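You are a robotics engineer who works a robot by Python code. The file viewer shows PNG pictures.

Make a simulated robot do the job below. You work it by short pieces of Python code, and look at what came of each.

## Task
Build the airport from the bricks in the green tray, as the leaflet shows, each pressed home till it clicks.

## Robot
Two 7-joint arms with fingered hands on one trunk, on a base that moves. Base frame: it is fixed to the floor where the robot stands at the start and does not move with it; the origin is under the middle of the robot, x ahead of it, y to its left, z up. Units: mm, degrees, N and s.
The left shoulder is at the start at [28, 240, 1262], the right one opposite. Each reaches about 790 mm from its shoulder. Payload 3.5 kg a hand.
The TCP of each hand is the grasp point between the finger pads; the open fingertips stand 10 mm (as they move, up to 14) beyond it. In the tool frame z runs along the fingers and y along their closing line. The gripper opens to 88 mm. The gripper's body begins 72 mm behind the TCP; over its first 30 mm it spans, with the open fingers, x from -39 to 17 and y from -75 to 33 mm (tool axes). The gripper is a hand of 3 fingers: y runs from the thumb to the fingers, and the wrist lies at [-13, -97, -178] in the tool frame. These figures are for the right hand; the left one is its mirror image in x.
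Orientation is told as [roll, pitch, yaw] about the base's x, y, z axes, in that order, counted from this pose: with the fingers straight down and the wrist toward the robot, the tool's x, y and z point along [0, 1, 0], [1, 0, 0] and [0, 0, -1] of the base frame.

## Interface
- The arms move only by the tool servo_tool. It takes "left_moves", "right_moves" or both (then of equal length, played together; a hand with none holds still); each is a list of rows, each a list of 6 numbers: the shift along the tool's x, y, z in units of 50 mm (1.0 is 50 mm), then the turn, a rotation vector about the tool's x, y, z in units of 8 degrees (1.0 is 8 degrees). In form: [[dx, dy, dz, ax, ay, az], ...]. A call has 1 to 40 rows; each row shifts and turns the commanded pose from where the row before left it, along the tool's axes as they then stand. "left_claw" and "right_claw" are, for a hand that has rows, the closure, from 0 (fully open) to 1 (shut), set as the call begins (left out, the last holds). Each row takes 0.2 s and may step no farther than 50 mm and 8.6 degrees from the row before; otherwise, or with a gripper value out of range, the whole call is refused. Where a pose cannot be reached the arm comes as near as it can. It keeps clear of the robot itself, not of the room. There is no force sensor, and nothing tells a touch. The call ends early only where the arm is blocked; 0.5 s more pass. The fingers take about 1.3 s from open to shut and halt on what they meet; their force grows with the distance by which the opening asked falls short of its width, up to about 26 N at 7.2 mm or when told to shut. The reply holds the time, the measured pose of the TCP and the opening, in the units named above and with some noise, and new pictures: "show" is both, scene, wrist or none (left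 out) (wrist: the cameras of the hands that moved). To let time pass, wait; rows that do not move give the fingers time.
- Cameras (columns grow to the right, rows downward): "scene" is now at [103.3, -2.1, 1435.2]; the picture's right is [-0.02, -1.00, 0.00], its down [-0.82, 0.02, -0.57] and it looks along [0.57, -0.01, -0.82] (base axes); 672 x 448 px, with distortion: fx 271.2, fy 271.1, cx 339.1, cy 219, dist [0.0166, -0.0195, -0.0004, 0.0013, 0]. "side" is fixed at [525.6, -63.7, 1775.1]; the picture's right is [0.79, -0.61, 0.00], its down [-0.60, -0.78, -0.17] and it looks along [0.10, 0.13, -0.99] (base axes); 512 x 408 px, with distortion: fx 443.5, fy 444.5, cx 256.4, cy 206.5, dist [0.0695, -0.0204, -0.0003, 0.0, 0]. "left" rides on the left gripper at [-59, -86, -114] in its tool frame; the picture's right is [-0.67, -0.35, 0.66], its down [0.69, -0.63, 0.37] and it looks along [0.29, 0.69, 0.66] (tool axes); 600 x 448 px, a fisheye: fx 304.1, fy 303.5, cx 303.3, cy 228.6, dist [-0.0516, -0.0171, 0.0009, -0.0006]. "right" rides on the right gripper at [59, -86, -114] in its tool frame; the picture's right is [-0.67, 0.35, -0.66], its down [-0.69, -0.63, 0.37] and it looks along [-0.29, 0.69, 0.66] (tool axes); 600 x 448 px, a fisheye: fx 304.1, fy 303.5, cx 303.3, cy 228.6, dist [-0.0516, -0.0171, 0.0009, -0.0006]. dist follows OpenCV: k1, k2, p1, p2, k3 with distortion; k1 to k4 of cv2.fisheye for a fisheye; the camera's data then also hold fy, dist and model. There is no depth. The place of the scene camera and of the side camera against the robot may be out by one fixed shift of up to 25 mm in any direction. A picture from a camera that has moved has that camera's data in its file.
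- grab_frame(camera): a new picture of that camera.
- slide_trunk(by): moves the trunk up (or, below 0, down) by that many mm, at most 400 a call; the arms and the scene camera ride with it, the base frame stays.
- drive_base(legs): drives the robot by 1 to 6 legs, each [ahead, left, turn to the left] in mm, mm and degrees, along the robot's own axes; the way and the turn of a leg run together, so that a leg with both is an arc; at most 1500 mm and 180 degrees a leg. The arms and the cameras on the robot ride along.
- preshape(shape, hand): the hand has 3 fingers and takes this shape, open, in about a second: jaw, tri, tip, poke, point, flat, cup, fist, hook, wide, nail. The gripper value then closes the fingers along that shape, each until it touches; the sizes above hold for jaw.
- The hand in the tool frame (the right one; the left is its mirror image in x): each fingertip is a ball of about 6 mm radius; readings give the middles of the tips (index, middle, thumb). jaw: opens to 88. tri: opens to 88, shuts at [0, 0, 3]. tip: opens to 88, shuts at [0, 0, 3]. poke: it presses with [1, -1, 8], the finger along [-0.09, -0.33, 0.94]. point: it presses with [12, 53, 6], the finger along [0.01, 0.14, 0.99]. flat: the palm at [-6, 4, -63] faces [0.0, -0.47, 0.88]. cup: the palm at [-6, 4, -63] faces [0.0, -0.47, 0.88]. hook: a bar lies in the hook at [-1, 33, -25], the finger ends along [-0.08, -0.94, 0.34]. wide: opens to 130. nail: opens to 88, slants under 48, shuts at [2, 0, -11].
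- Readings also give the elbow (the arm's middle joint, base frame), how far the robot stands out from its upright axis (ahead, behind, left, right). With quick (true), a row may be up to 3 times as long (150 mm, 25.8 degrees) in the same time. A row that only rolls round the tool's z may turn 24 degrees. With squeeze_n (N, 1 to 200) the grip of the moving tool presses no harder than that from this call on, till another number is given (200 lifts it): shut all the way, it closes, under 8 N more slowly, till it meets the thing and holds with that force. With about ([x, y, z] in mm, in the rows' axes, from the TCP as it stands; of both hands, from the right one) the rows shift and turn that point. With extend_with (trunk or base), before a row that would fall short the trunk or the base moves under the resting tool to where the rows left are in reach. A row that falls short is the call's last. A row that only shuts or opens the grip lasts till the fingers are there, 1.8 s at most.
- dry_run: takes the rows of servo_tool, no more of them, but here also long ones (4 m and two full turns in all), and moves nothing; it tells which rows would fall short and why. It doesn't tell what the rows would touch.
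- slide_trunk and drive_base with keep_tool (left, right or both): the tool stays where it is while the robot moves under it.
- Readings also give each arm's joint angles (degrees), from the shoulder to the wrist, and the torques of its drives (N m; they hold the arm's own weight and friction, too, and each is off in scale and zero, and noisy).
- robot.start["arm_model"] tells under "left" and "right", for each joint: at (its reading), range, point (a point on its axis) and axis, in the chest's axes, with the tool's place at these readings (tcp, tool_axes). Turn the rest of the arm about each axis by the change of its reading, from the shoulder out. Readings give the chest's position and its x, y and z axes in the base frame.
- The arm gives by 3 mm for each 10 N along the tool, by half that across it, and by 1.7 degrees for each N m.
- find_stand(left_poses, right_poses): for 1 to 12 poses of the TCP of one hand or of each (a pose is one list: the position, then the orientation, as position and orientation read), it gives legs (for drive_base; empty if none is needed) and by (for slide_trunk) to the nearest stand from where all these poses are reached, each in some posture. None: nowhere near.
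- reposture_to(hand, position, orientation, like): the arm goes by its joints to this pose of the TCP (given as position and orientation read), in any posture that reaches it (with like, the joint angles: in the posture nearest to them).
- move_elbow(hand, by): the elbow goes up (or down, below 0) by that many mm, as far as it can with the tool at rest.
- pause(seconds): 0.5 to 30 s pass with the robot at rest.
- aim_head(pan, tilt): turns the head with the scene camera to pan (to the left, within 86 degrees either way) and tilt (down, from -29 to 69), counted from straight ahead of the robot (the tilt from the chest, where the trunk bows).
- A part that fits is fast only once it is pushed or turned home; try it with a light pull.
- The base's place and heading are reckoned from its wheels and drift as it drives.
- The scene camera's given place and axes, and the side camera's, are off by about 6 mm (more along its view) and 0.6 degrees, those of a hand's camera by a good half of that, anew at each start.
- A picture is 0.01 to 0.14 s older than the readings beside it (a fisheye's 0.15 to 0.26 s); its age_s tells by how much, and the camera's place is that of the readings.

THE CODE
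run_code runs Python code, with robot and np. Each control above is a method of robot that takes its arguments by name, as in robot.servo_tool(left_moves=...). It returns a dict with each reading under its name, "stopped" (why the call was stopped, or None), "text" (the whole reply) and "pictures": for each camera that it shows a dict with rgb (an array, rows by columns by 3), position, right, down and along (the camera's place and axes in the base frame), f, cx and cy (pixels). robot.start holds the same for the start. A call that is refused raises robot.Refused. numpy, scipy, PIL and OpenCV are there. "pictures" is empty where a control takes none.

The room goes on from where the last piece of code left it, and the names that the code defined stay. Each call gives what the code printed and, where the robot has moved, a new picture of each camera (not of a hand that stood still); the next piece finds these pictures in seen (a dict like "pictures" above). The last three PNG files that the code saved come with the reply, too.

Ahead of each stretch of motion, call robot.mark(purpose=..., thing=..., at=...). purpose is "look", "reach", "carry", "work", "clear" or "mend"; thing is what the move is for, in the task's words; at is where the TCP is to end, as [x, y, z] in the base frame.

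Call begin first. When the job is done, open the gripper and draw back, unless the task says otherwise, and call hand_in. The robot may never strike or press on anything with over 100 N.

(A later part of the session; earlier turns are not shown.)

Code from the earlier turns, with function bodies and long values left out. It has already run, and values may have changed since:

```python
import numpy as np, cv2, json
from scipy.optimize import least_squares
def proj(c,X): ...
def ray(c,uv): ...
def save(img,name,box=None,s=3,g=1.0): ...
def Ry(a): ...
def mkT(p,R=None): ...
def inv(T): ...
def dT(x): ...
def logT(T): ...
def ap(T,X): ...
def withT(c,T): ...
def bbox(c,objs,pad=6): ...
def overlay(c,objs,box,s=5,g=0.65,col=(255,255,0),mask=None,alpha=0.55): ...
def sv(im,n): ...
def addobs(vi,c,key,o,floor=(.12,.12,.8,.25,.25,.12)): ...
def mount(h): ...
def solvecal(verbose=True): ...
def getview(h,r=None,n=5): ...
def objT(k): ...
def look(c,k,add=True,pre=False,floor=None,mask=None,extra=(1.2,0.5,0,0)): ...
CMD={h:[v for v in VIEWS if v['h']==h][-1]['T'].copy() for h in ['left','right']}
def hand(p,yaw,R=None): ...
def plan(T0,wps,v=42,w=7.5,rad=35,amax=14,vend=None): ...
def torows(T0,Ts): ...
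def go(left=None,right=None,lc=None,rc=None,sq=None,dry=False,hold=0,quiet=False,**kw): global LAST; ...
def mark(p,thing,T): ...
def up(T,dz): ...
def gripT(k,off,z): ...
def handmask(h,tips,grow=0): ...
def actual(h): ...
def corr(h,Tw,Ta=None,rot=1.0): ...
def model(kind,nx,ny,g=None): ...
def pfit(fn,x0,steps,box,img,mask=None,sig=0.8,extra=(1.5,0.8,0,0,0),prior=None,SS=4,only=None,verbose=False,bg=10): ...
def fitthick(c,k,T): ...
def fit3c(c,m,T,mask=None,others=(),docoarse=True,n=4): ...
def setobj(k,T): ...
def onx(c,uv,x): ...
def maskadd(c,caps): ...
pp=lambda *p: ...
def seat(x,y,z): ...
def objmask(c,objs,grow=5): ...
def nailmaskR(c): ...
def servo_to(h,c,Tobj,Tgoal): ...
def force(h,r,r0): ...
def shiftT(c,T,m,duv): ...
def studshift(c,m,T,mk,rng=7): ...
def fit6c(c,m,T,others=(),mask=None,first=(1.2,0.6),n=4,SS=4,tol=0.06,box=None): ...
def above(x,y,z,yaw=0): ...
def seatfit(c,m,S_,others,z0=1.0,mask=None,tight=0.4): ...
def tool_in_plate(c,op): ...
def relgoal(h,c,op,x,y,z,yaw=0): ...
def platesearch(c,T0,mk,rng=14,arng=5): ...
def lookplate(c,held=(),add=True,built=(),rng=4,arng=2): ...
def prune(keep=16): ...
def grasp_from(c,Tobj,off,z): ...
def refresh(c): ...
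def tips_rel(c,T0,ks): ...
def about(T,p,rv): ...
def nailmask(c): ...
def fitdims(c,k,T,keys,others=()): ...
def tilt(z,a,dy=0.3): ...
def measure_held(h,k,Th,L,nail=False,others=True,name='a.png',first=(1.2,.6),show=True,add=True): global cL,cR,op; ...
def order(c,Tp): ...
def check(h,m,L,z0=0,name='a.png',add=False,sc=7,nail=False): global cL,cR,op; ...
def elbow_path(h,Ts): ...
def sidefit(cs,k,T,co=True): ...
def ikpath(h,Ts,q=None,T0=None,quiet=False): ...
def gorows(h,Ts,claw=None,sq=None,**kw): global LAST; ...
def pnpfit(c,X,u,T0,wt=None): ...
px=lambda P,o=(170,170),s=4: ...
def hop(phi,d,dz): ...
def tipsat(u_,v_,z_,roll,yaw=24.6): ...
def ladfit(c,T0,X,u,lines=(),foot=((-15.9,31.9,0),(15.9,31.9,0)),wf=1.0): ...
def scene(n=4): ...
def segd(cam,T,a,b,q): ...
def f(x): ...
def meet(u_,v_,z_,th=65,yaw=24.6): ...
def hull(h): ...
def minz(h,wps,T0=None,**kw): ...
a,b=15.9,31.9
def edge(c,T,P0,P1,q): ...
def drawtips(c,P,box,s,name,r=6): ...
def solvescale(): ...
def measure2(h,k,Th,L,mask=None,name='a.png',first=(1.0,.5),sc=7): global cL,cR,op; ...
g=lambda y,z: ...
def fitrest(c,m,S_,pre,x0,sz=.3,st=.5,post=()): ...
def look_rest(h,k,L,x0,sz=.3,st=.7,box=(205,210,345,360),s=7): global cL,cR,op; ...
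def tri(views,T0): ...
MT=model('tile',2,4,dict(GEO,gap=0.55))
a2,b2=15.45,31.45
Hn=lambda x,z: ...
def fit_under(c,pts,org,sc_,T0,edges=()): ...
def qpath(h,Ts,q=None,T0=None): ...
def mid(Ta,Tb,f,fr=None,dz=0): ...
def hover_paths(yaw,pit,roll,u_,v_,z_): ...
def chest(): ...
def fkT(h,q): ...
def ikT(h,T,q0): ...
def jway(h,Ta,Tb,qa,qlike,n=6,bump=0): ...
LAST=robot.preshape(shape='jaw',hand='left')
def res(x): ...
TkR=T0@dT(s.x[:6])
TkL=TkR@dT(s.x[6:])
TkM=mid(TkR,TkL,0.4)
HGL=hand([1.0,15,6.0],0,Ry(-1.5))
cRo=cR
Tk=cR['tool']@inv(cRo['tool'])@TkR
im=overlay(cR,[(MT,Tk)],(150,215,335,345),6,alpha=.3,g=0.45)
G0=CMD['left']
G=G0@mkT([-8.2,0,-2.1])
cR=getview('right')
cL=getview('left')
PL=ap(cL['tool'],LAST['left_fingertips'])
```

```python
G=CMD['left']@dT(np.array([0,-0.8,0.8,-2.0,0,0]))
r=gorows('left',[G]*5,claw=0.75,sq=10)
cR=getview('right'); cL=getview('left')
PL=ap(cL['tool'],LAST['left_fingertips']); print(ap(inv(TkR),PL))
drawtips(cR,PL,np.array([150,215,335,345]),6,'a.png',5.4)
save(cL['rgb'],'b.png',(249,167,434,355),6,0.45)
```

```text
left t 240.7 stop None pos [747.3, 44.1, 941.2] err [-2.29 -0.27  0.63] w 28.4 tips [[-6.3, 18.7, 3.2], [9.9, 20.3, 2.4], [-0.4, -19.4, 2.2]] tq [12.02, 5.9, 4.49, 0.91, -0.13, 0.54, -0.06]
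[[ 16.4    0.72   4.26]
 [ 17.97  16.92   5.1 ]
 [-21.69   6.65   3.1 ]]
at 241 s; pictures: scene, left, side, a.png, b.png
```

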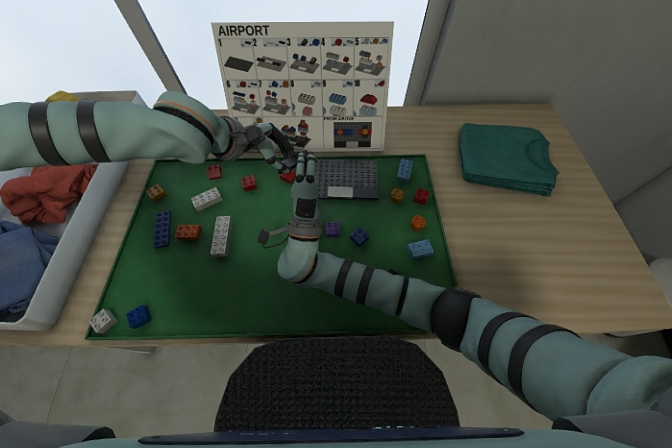

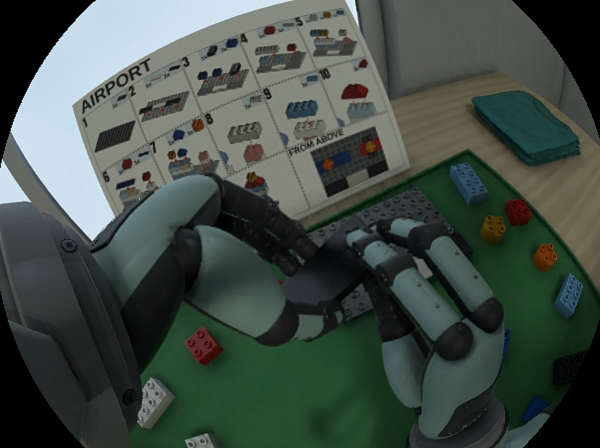

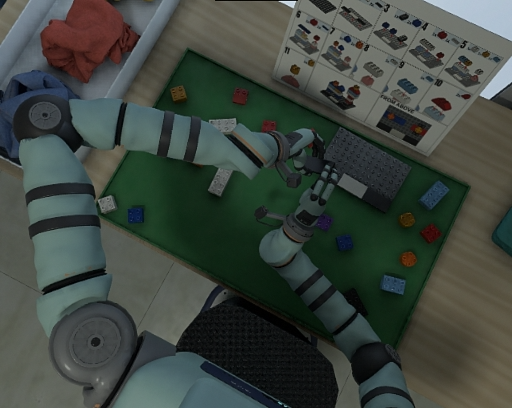

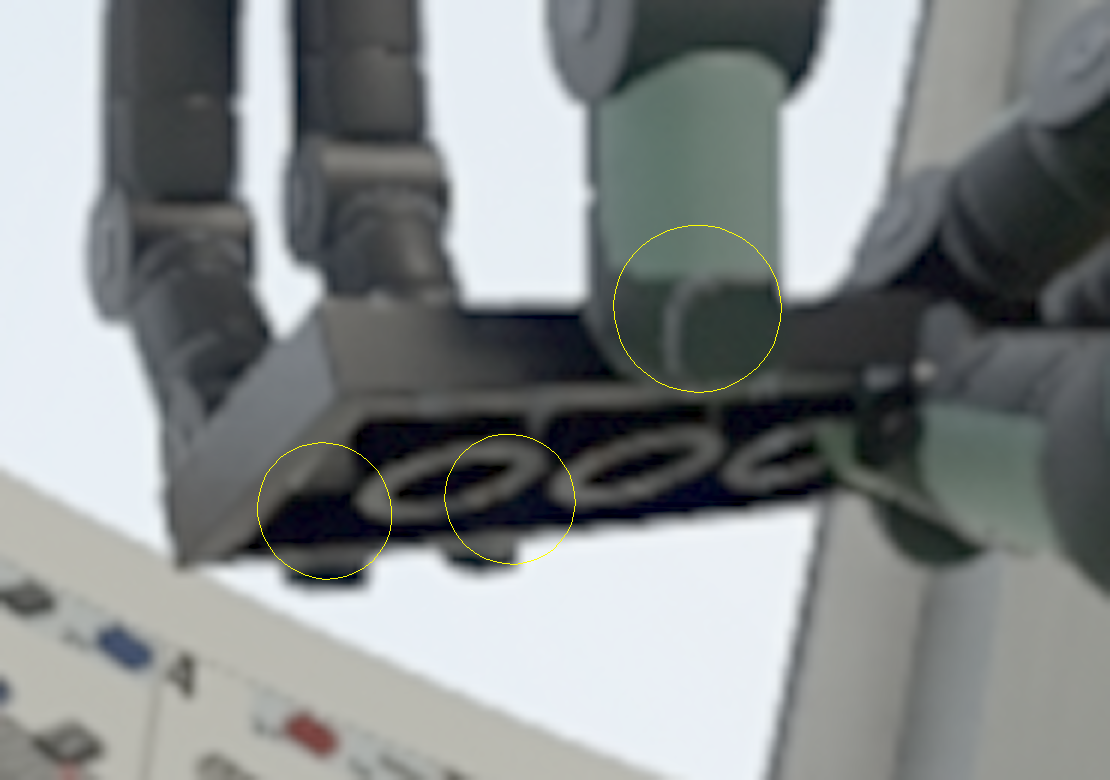

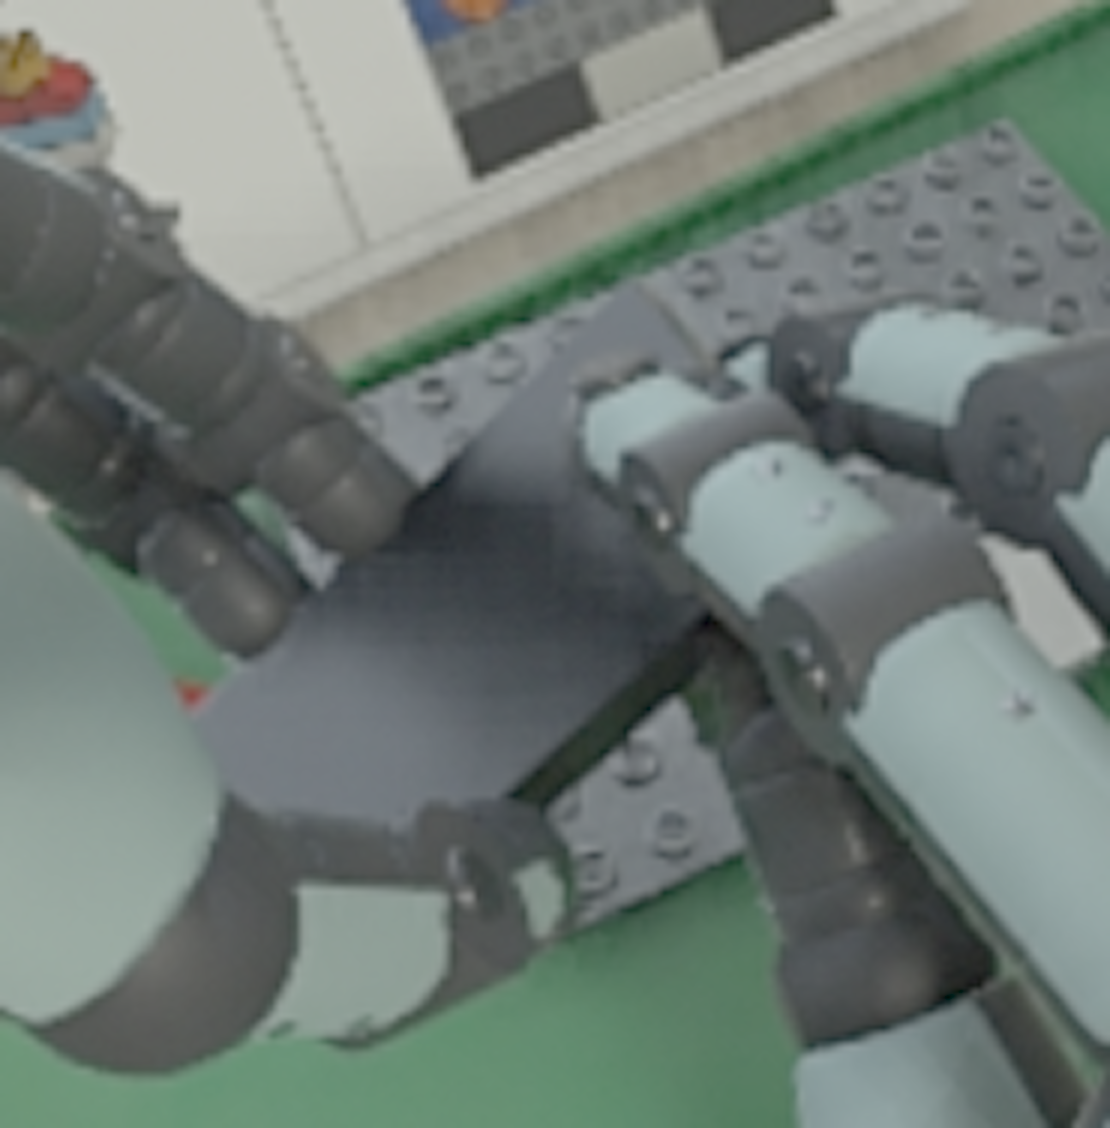

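```python
G0=CMD['right']; ey=TkR[:3,1]
sh=lambda d:mkT(G0[:3,3]-d*ey,G0[:3,:3])
mark('clear','black tile, handed to the left hand',sh(45))
r=gorows('right',[sh(0.5),sh(4),sh(10),sh(18),sh(30),sh(41),sh(45),sh(45)],claw=0.5,sq=200)
print(r['left_width'],r['left_fingertips'])
cR=getview('right'); cL=getview('left')
save(cR['rgb'],'a.png',(90,170,290,320),6,0.45)
save(cL['rgb'],'b.png',(260,190,400,340),7,0.45)
```

```text
right t 243.8 stop None pos [777.2, -19.0, 973.5] err [-1.57 -0.47  2.61] w 42.6 tips [[4.5, 28.5, 2.8], [-10.0, 28.4, 2.5], [-0.2, -27.4, 1.7]] tq [8.72, -3.0, 0.29, 4.37, -0.38, -0.43, -0.02]
22.8 [[-5.2, 16.7, 3.0], [9.3, 16.5, 3.2], [-0.4, -17.8, 1.6]]
at 244 s; pictures: scene, right, left, side, a.png, b.png
```

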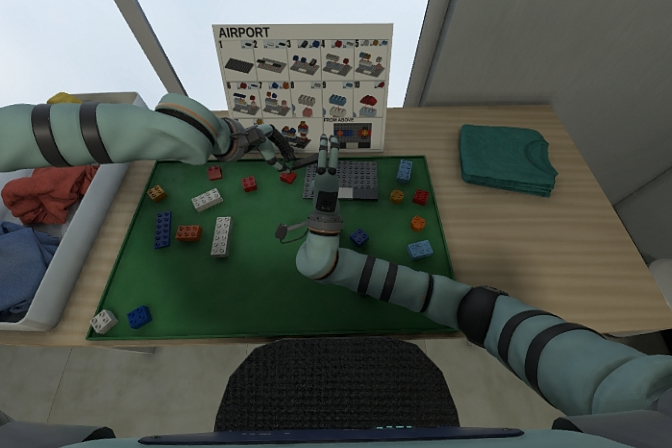

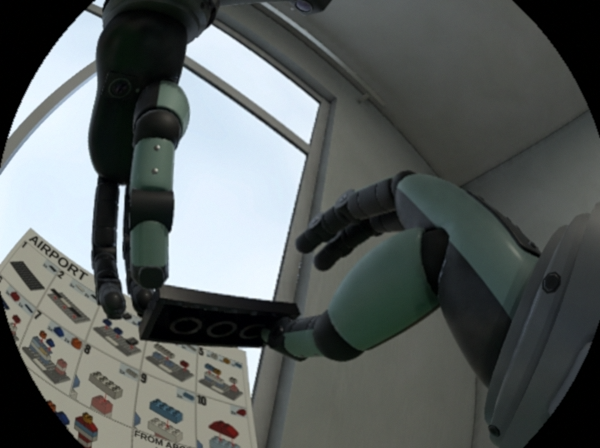

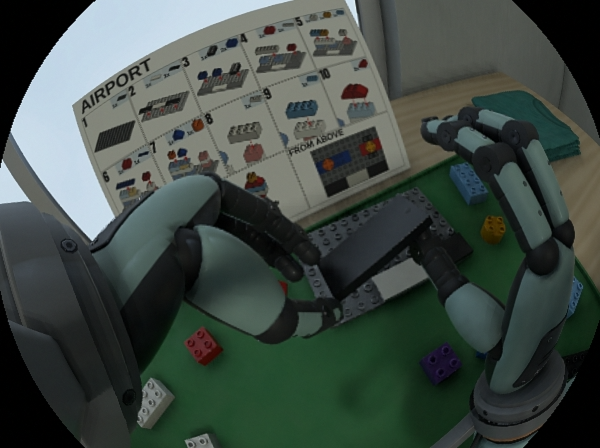

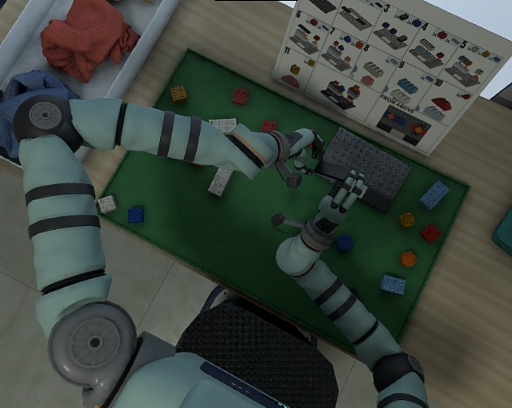

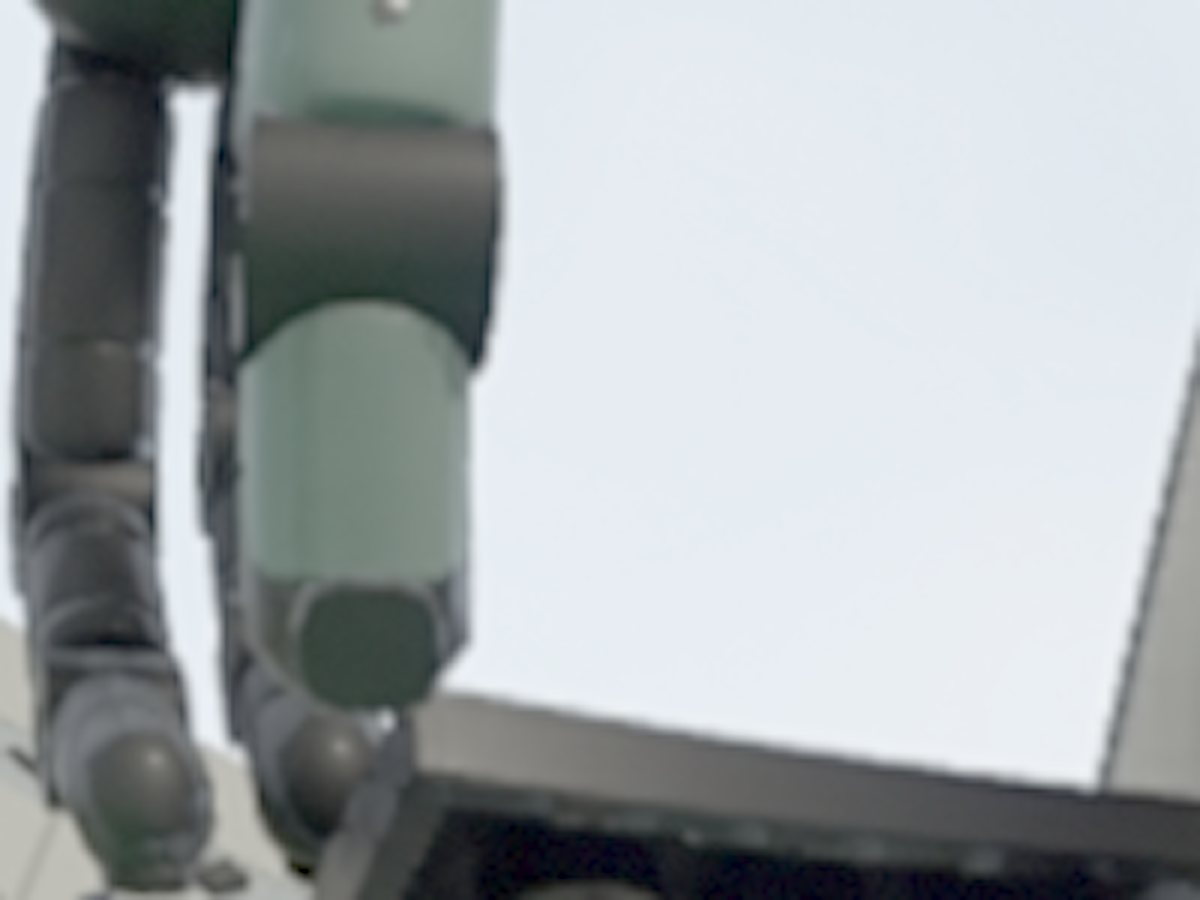

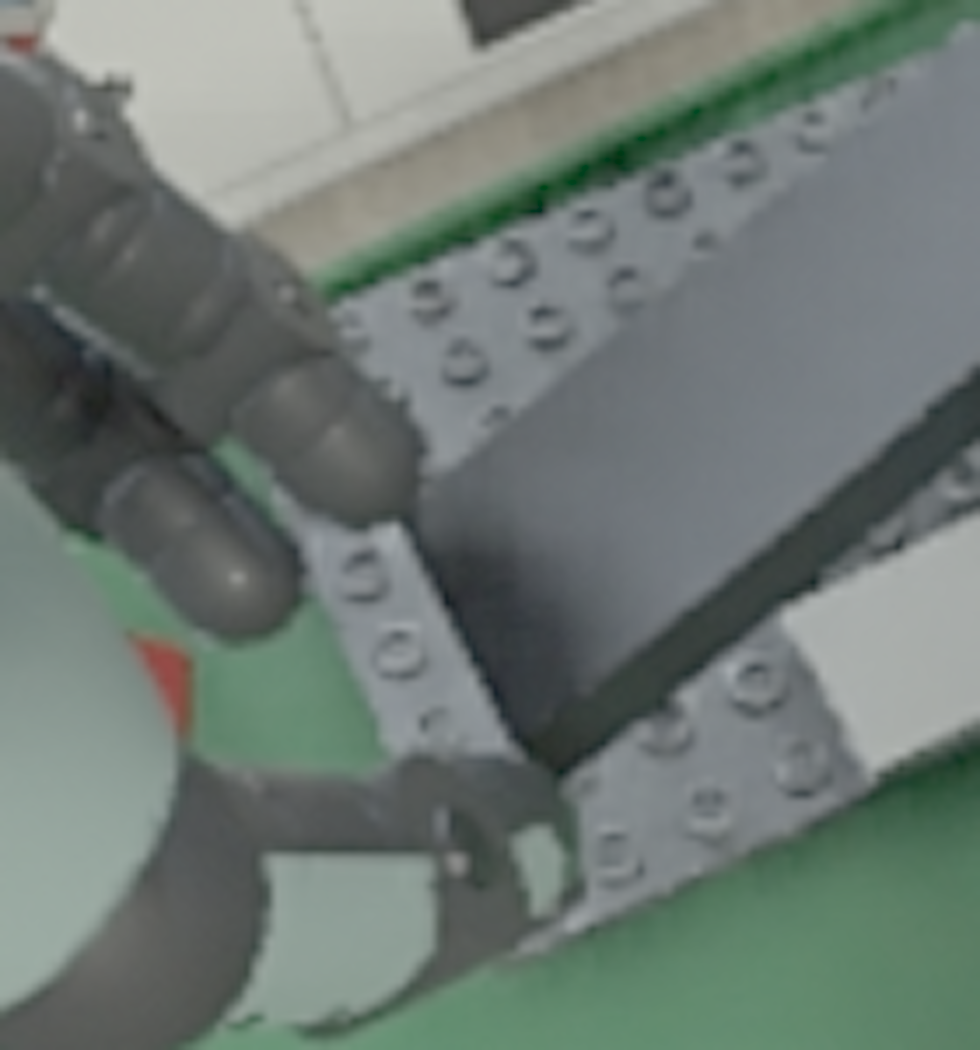

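```python
cR=getview('right'); cL=getview('left')
save(cR['rgb'],'a.png',(90,250,320,370),5,0.42)
save(cL['rgb'],'b.png',(270,175,470,335),5.5,0.45)
sc=scene(6); save(sc['rgb'],'c.png',(260,120,360,200),10,0.5)
```

```text
at 244 s; pictures: a.png, b.png, c.png
```

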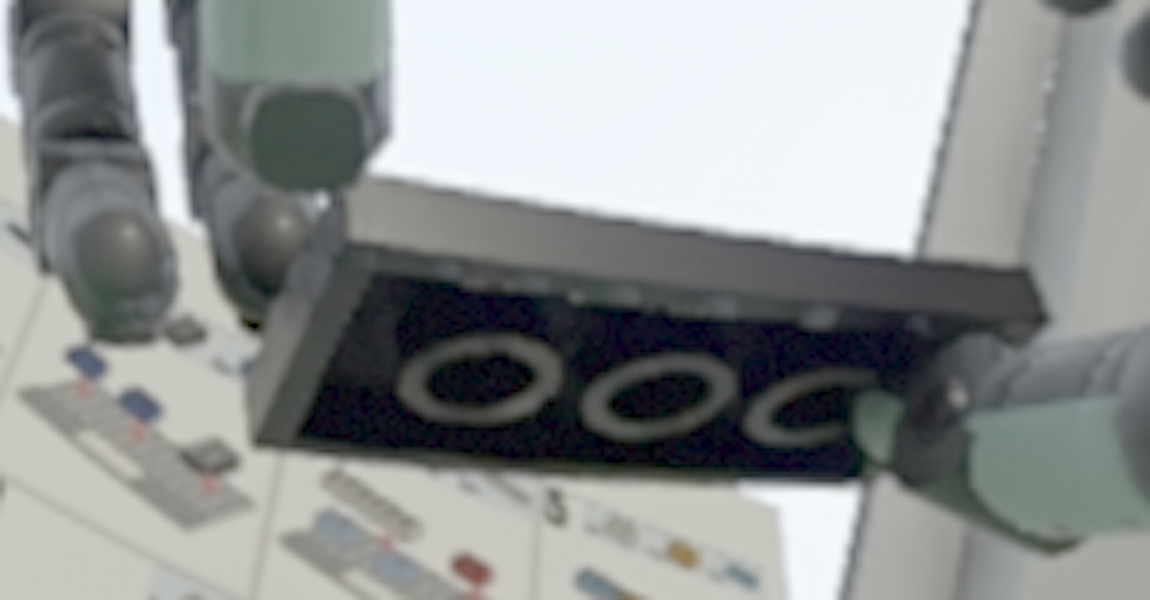

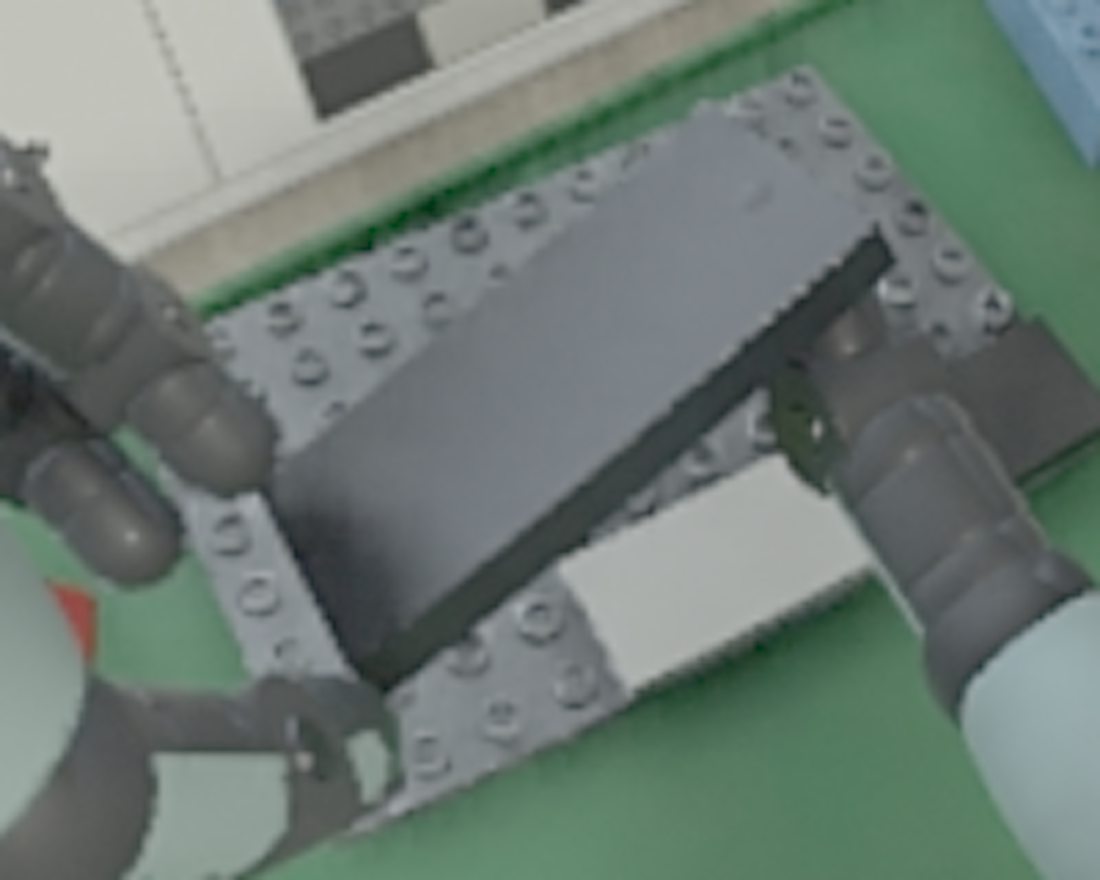

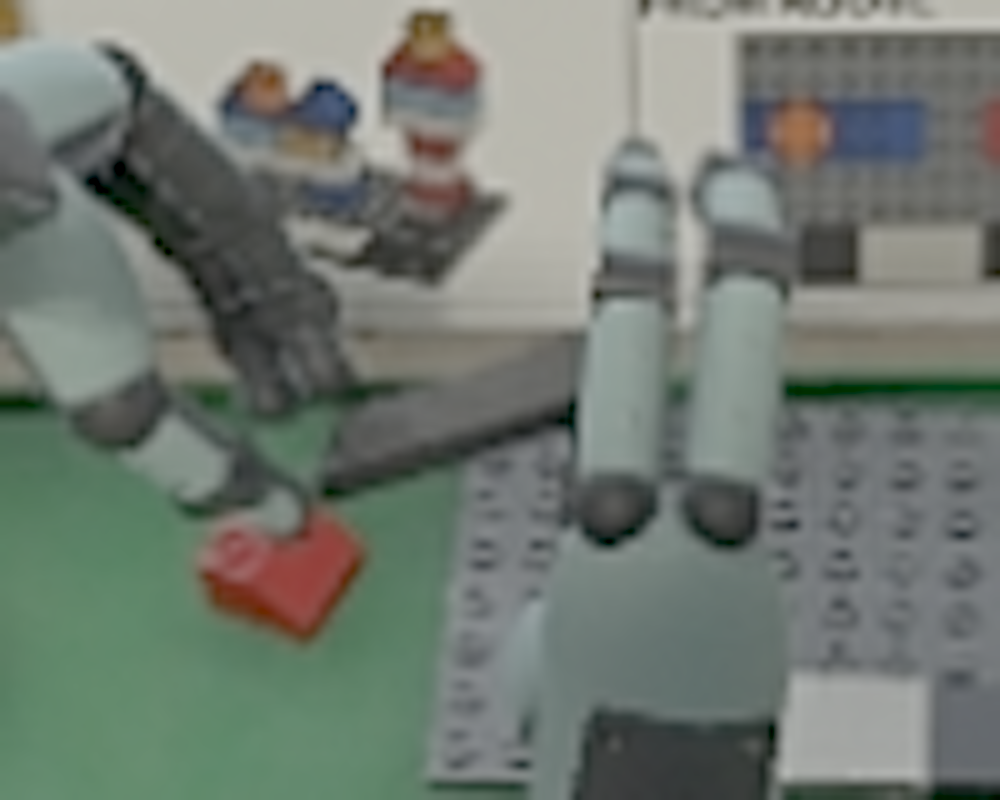

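```python
XR=np.array([[-a2,b2,6.4],[-a,b,0.2],[a,b,0.2],[-a2,-b2,6.4],[-a,-b,0.2],[0,16,0],[0,0,0],[0,-16,0]])
uR=px([(338,172),(345,245),(255,443),(1028,268),(1048,322),(480,378),(660,397),(818,408)],(90,250),5); wr=np.array([.5,1,1,1,1,1,1,.6])[:,None]
XL=np.array([[a2,-b2,6.4],[-a2,-b2,6.4],[-a,-b,0.2],[-a2,b2,6.4],[-a,b,0.2]]); uL=px([(708,103),(878,228),(895,262),(360,672),(385,692)],(270,175),5.5)
T0=mkT(TkR[:3,3]-28*TkR[:3,1]-15*TkR[:3,2],TkR[:3,:3])
def res(x):
    T=T0@dT(x[:6]); T2=T@dT(x[6:])
    return np.r_[((proj(cR,ap(T,XR))-uR)*wr).ravel()/0.5,(proj(cL,ap(T2,XL))-uL).ravel()/0.5,edge(cL,T2,[a2,-32,6.4],[a2,32,6.4],px([(290,457)],(270,175),5.5)[0])/0.5,x[6:9]/1.5,x[9:]/0.3]
s=least_squares(res,np.zeros(12)); print(s.x,s.fun.round(1))
TkR=T0@dT(s.x[:6]); TkL=TkR@dT(s.x[6:])
print('L tips',ap(inv(TkL)@cL['tool'],LAST['left_fingertips'])); print('R tips',ap(inv(TkR)@cR['tool'],LAST['right_fingertips']))
def tri2(ca,ua,cb,ub):
    A=[];B=[]
    for cc,uu in((ca,ua),(cb,ub)):
        d=ray(cc,uu)[0]; M=np.eye(3)-np.outer(d,d); A.append(M); B.append(M@cc['position'])
    return np.linalg.lstsq(np.vstack(A),np.concatenate(B),rcond=None)[0]
J=tri2(cR,px([(957,392)],(90,250),5),withT(cL,TkR@inv(TkL)@cL['tool']@mount('left')),px([(817,428)],(270,175),5.5)); print('IP screw',ap(inv(TkR),J),ap(inv(cR['tool']),J))
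print((inv(TkR)@cR['tool']).round(2)); print(logT(inv(TkL)@cL['tool']@inv(hand([0,0,0],0))))
```

```text
[ 4.48  2.42  2.73  9.72 11.62  4.75 -0.19  0.35 -3.88 -0.11 -0.16  0.13] [ 1.2  0.6  0.3  0.3 -1.2 -0.7 -1.4 -0.2  2.4  0.1  0.5  1.1 -1.1 -0.3 -0.5 -0.7 -0.1 -0.3 -1.8 -1.2  2.3  1.5 -1.8 -3.2  1.2  2.9  0.1 -0.1  0.2 -2.6 -0.4 -0.5  0.4]
L tips [[  9.8   28.71  17.42]
 [ 11.15  42.92  14.86]
 [-23.31  35.73   9.06]]
R tips [[-21.72 -52.04  43.97]
 [-19.27 -64.02  36.18]
 [ -2.74 -24.89  -1.31]]
IP screw [-17.   -16.41  -7.98] [  6.   -32.28 -14.34]
[[ -0.19  -0.34   0.92 -13.72]
 [  0.83  -0.55  -0.04 -39.86]
 [  0.52   0.76   0.39  18.91]
 [  0.     0.     0.     1.  ]]
[ -6.5   35.35  15.12  -9.91 -14.67  -4.75]
at 244 s; pictures: none, as the robot has not moved
```

```python
TkM=mid(TkR,TkL,0.45); HGL=hand([0.3,-5,6.3],0,Ry(-2))
G=corr('left',TkM@HGL,Ta=cL['tool']); Gh=G@mkT([0,0,-16])
w=[mid(CMD['left'],Gh,0.3)@mkT([0,0,-8]),Gh]
r=go(left=w+[G],dry=True); assert 'short' not in r['text']
mark('mend','black tile, hand-over to the left hand',Gh)
r=go(left=w,lc=0.48,hold=1,amax=10,rad=10)
cR=getview('right'); cL=getview('left')
PL=ap(cL['tool'],LAST['left_fingertips']); print(ap(inv(TkR),PL))
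drawtips(cR,PL,np.array([120,190,330,360]),5,'a.png',5.4)
sv(overlay(cL,[(MT,TkL)],(260,190,420,360),6,alpha=.3,g=0.45),'b.png')
sv(overlay(cR,[(MT,TkR)],(120,190,330,360),5,alpha=.3,g=0.45),'c.png')
```

```text
every row is in reach
left fingertips at the last pose, as now bent (base frame): [[787.0, 9.0, 940.0], [781.0, 21.0, 935.0], [754.0, 2.0, 950.0]]
left n 7 t 245.5 stop None pos [772.2, 15.2, 959.7] err [-2.34 -1.44 -0.56] [-0.09  0.02 -0.06] w 44.1 tips [[-5.1, 27.3, 3.4], [10.9, 28.8, 3.2], [0.8, -29.1, 1.6]] elb [481.3, 235.7, 1218.9] q [95.9, 53.3, -89.1, 102.8, 98.2, -60.0, 95.9] tq [13.67, 5.17, 4.44, -0.61, -0.24, 0.34, 0.0] chest z 1165.2
[[ 26.18  -9.84  17.07]
 [ 27.69   6.16  17.36]
 [-30.24  -3.87  16.86]]
at 245 s; pictures: scene, left, side, a.png, b.png, c.png
```

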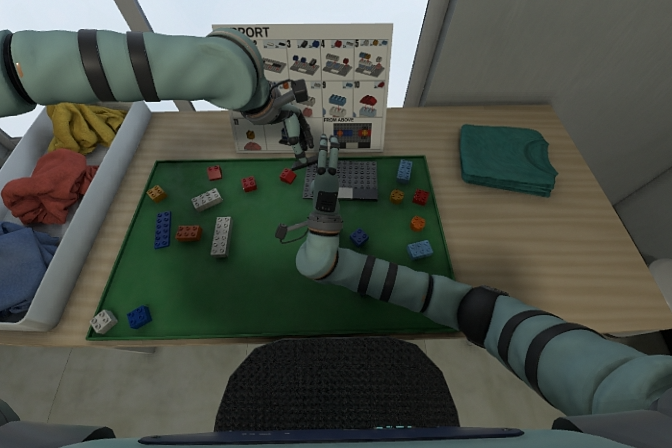

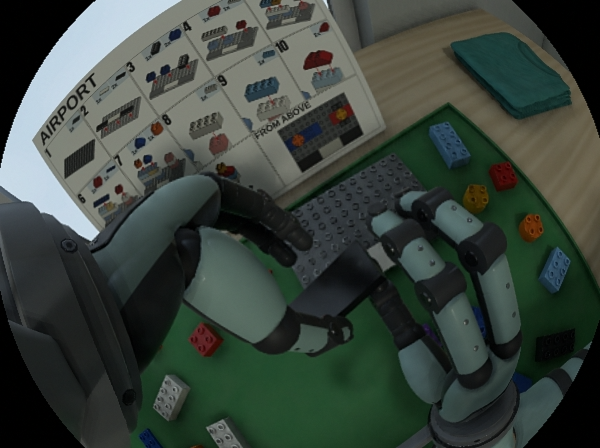

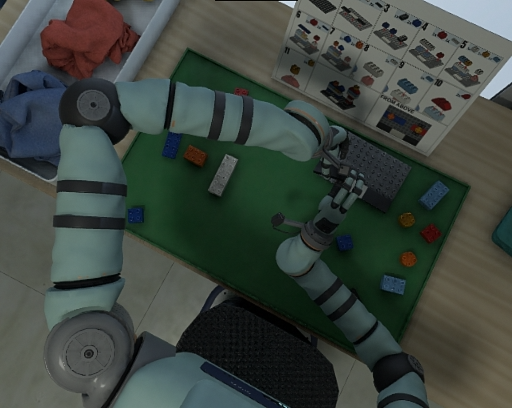

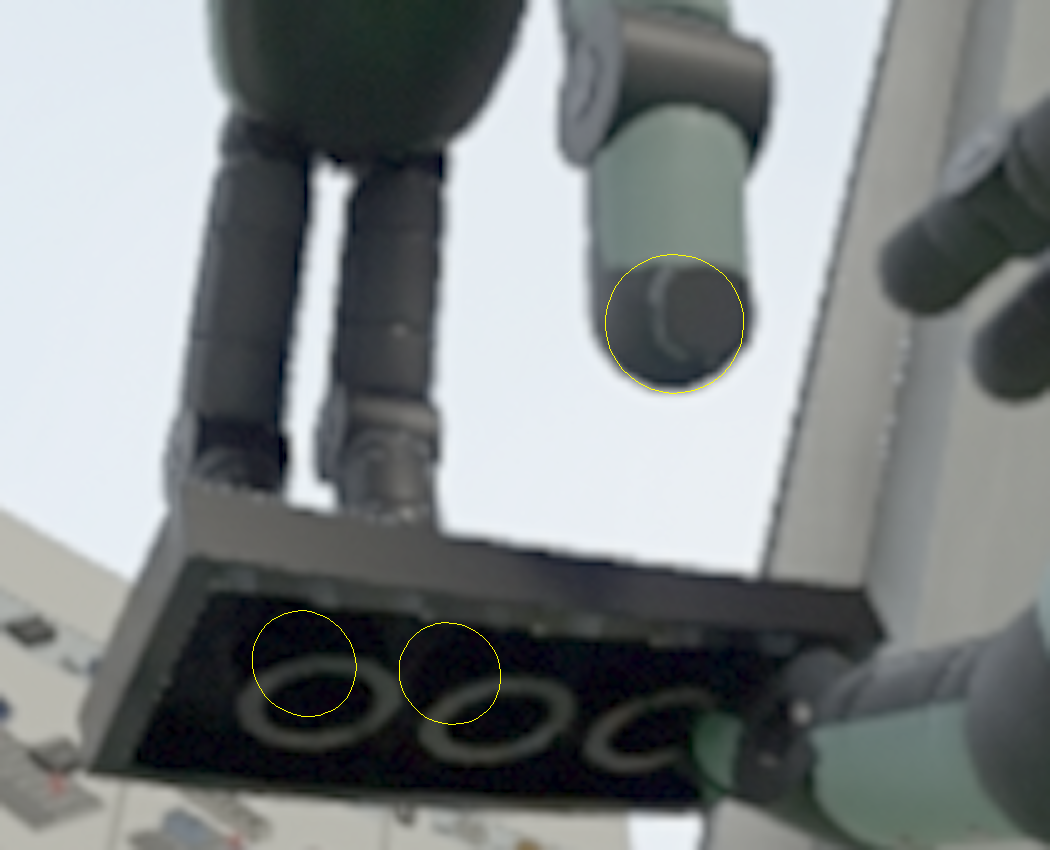

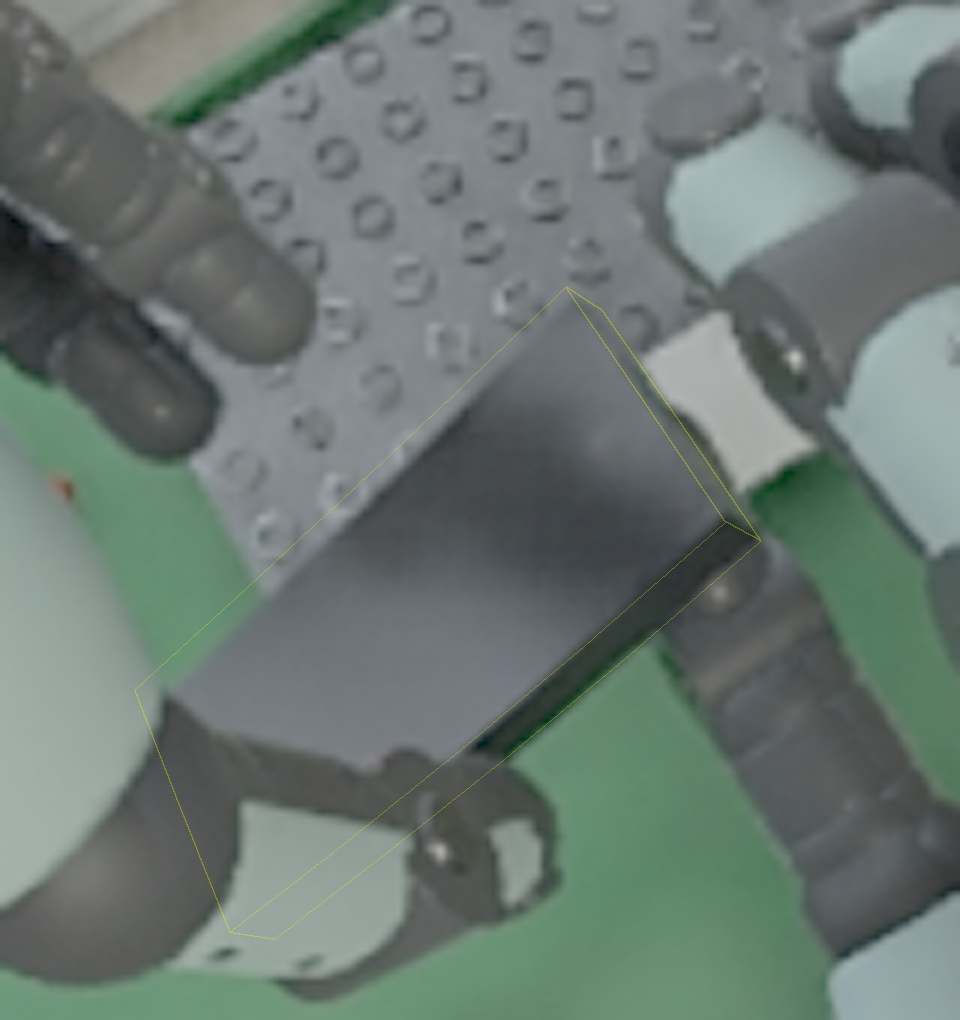

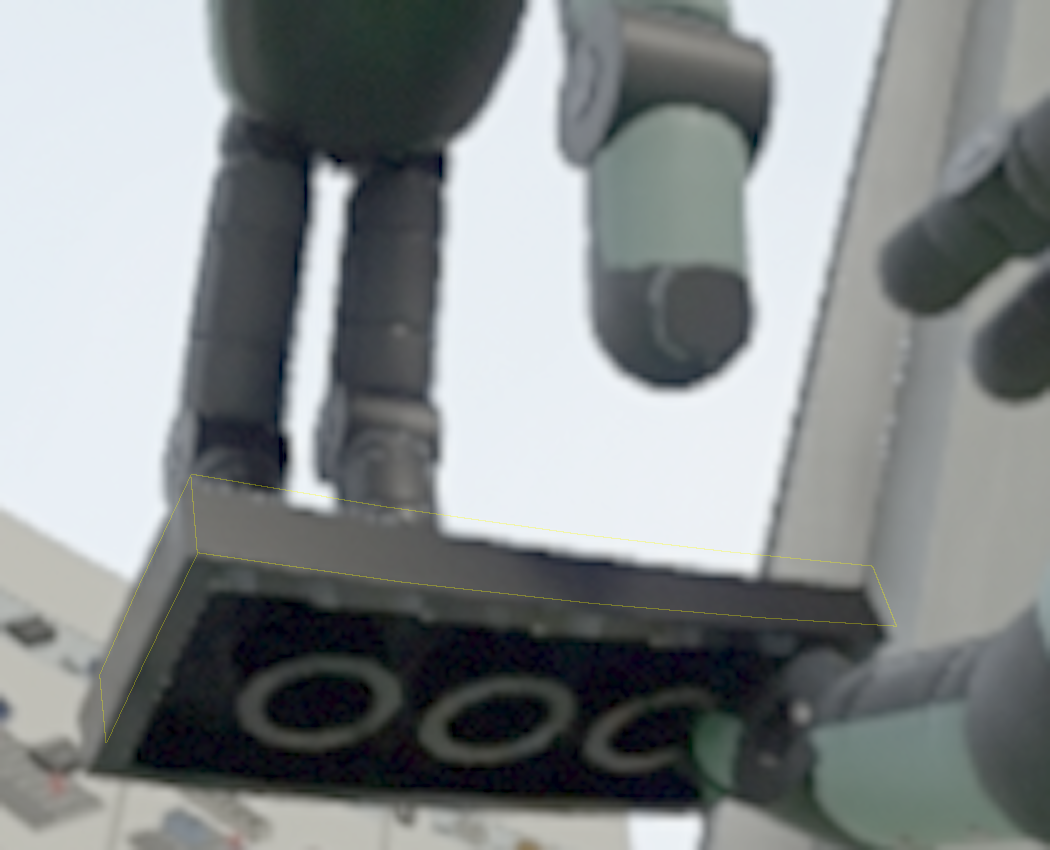

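```python
uR=px([(183,485),(187,560),(90,770),(865,590),(888,637),(320,702),(495,720),(657,730)],(120,190),5); wr=np.array([.8,1,1,1,1,1,1,.6])[:,None]
XL=np.array([[a2,-b2,6.4],[-a2,-b2,6.4],[-a,-b,0.2],[a2,b2,6.4]]); uL=px([(570,295),(722,522),(758,543),(170,692)],(260,190),6); wl=np.array([1,1,1,.5])[:,None]
T0=TkR
def res(x):
    T=T0@dT(x[:6]); T2=T@dT(x[6:])
    return np.r_[((proj(cR,ap(T,XR))-uR)*wr).ravel()/0.5,((proj(cL,ap(T2,XL))-uL)*wl).ravel()/0.5,edge(cL,T2,[-a2,-32,6.4],[-a2,32,6.4],px([(470,748)],(260,190),6)[0])/0.5,edge(cL,T2,[a2,-32,6.4],[a2,32,6.4],px([(272,592)],(260,190),6)[0])/0.5,x[6:9]/1.2,x[9:]/0.3]
s=least_squares(res,np.zeros(12)); print(s.x,s.fun.round(1))
TkR=T0@dT(s.x[:6]); TkL=TkR@dT(s.x[6:]); TkM=mid(TkR,TkL,0.4)
print('L tips',ap(inv(TkM)@cL['tool'],LAST['left_fingertips'])); print('R tips',ap(inv(TkR)@cR['tool'],LAST['right_fingertips']))
HGL=hand([0.6,-6,6.2],0,Ry(-2))
G=corr('left',TkM@HGL,Ta=cL['tool'])
mark('mend','black tile, hand-over to the left hand',G)
r=go(left=[G],hold=1,amax=9)
cRo=cR; cR=getview('right'); cL=getview('left'); Tk=cR['tool']@inv(cRo['tool'])@TkR
PL=ap(cL['tool'],LAST['left_fingertips']); print(ap(inv(TkM),PL))
drawtips(cR,PL,np.array([120,240,330,380]),5,'a.png',5.4)
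sv(overlay(cL,[(MT,TkL)],(260,190,420,360),6,alpha=.3,g=0.45),'b.png')
sv(overlay(cR,[(MT,Tk)],(120,240,330,380),5,alpha=.3,g=0.45),'c.png')
```

```text
[ 0.36  1.11 -2.18 -0.17  3.2   1.37 -0.46 -0.09 -3.59 -0.3   0.07 -0.24] [-0.1  1.4 -0.3 -0.8 -0.7  0.3 -1.7 -1.5  1.8  0.9  0.2  0.6  0.9 -0.2 -0.3 -0.3  0.1  1.2 -0.  -0.5  1.8 -0.6 -3.3  1.9 -0.7 -0.8 -0.4 -0.1 -3.  -1.   0.2 -0.8]
L tips [[ 24.63 -11.58  22.04]
 [ 26.48   4.37  22.51]
 [-31.54  -4.35  18.7 ]]
R tips [[-25.93 -52.92  44.51]
 [-23.32 -64.93  36.81]
 [ -2.66 -25.67  -0.9 ]]
left n 4 t 246.4 stop None pos [772.7, 8.3, 945.0] err [-1.01 -1.43  0.35] [-0.15  0.05  0.04] w 44.1 tips [[-5.1, 27.3, 3.4], [10.9, 28.8, 3.2], [0.8, -29.1, 1.6]] elb [491.9, 227.3, 1210.0] q [94.6, 51.0, -89.4, 99.8, 101.8, -60.5, 94.1] tq [13.41, 5.01, 4.63, -0.67, -0.1, 0.27, -0.05] chest z 1165.2
[[ 28.94 -11.37   4.65]
 [ 30.38   4.64   4.89]
 [-27.51  -5.66   4.49]]
at 246 s; pictures: scene, left, side, a.png, b.png, c.png
```

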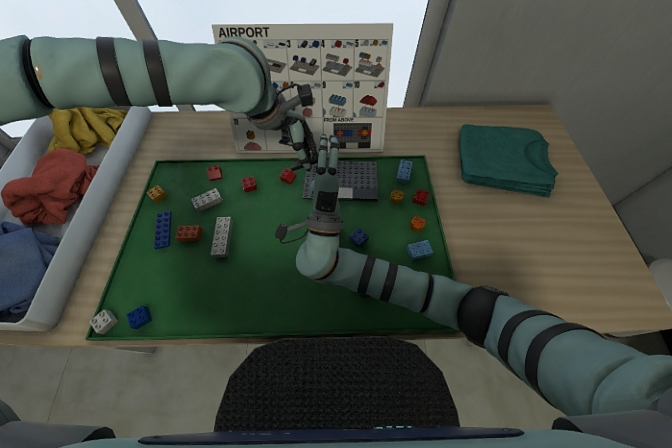

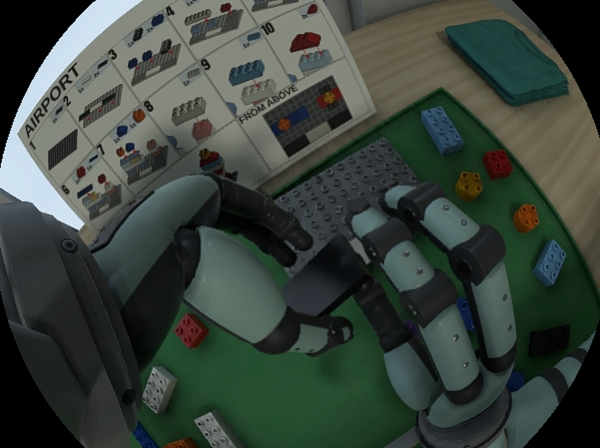

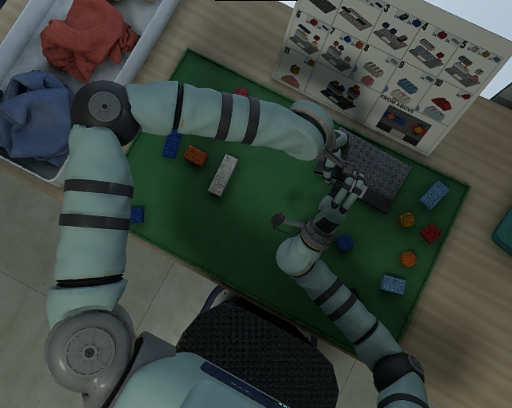

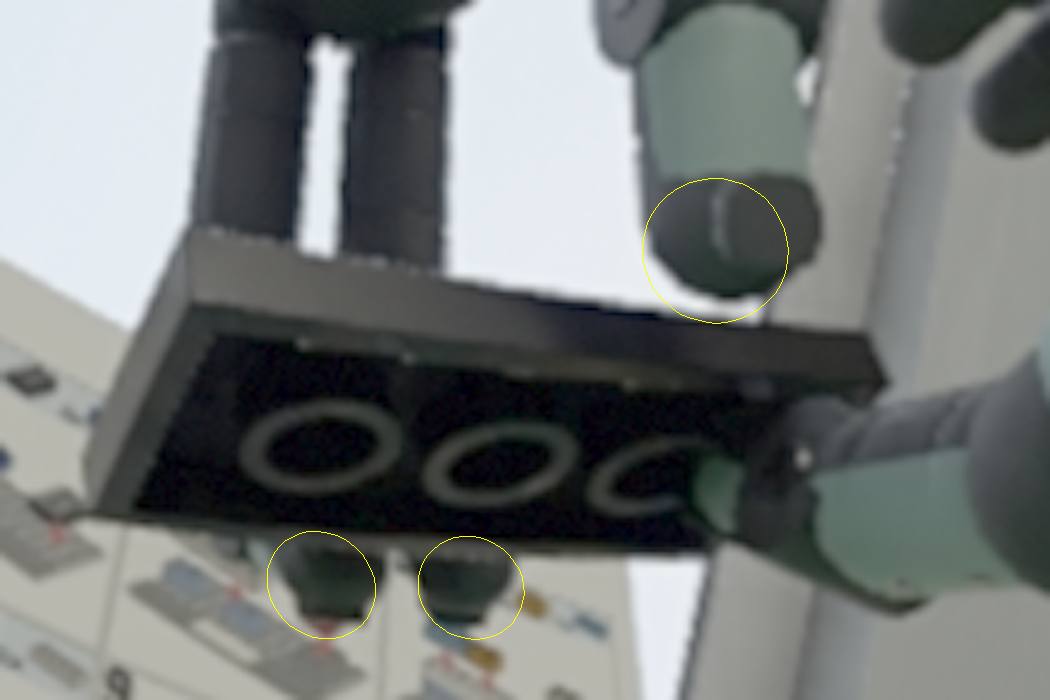

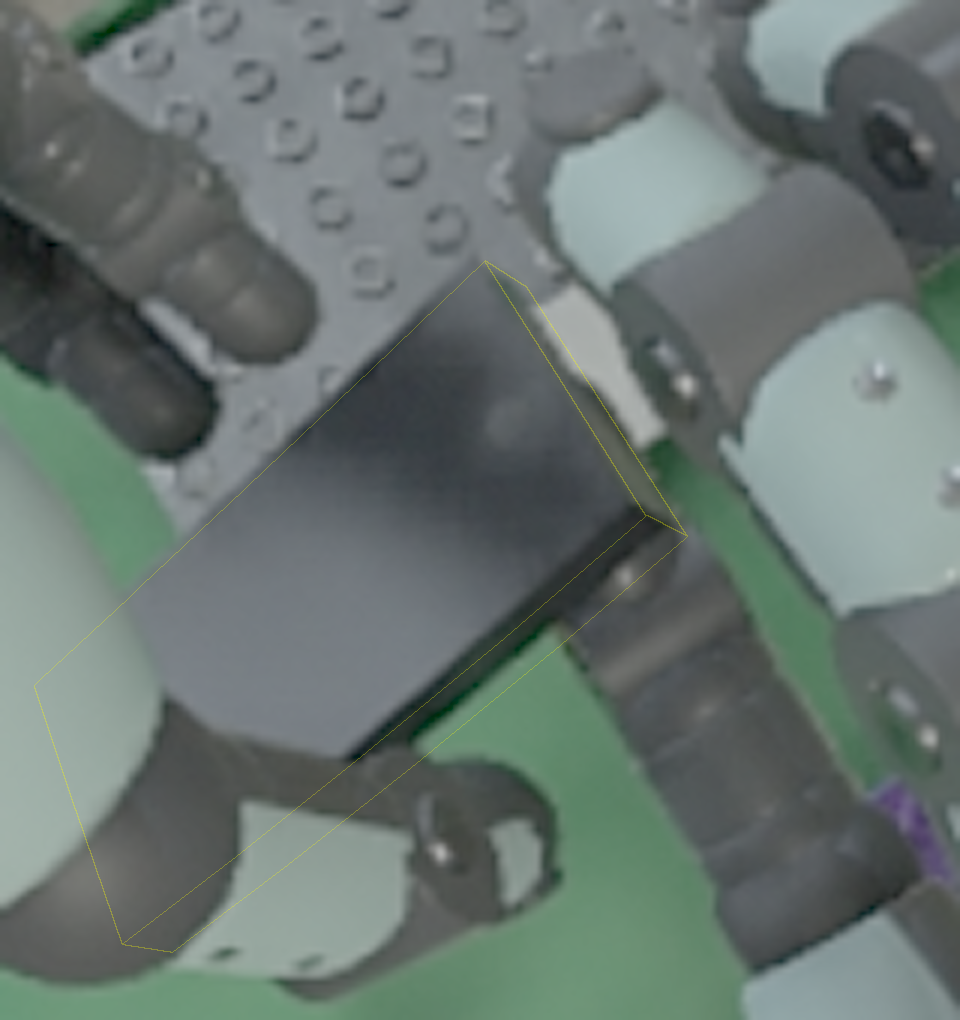

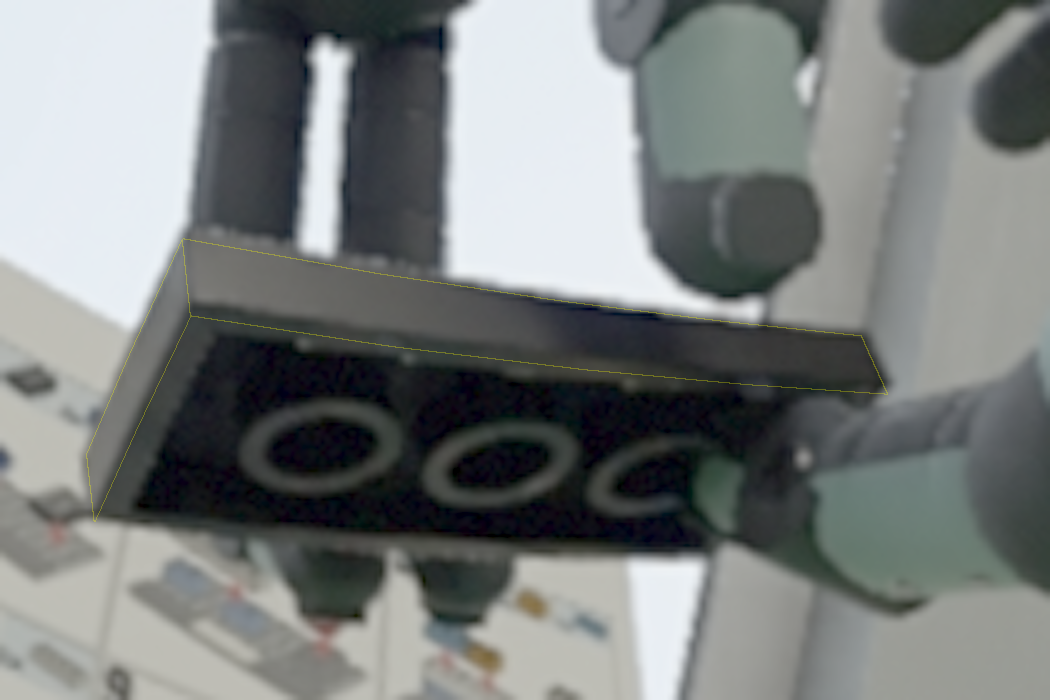

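```python
G=CMD['left']@dT(np.array([0,-0.9,1.6,1.2,0,0]))
r=gorows('left',[G]*6,claw=0.76,sq=12)
cR=getview('right'); cL=getview('left')
PL=ap(cL['tool'],LAST['left_fingertips']); print(ap(inv(TkM),PL))
save(cR['rgb'],'a.png',(120,240,330,380),5,0.45)
save(cL['rgb'],'b.png',(260,190,420,360),6,0.45)
```

```text
left t 247.8 stop None pos [771.1, 7.2, 944.3] err [-1.52 -1.5   0.71] w 26.9 tips [[-5.0, 18.6, 2.9], [9.1, 18.8, 3.0], [0.3, -19.7, 1.8]] tq [13.85, 5.45, 4.33, -0.89, -0.14, 0.27, -0.04]
[[ 18.18 -11.24   3.34]
 [ 18.37   2.86   3.27]
 [-20.14  -5.97   3.97]]
at 248 s; pictures: scene, left, side, a.png, b.png
```

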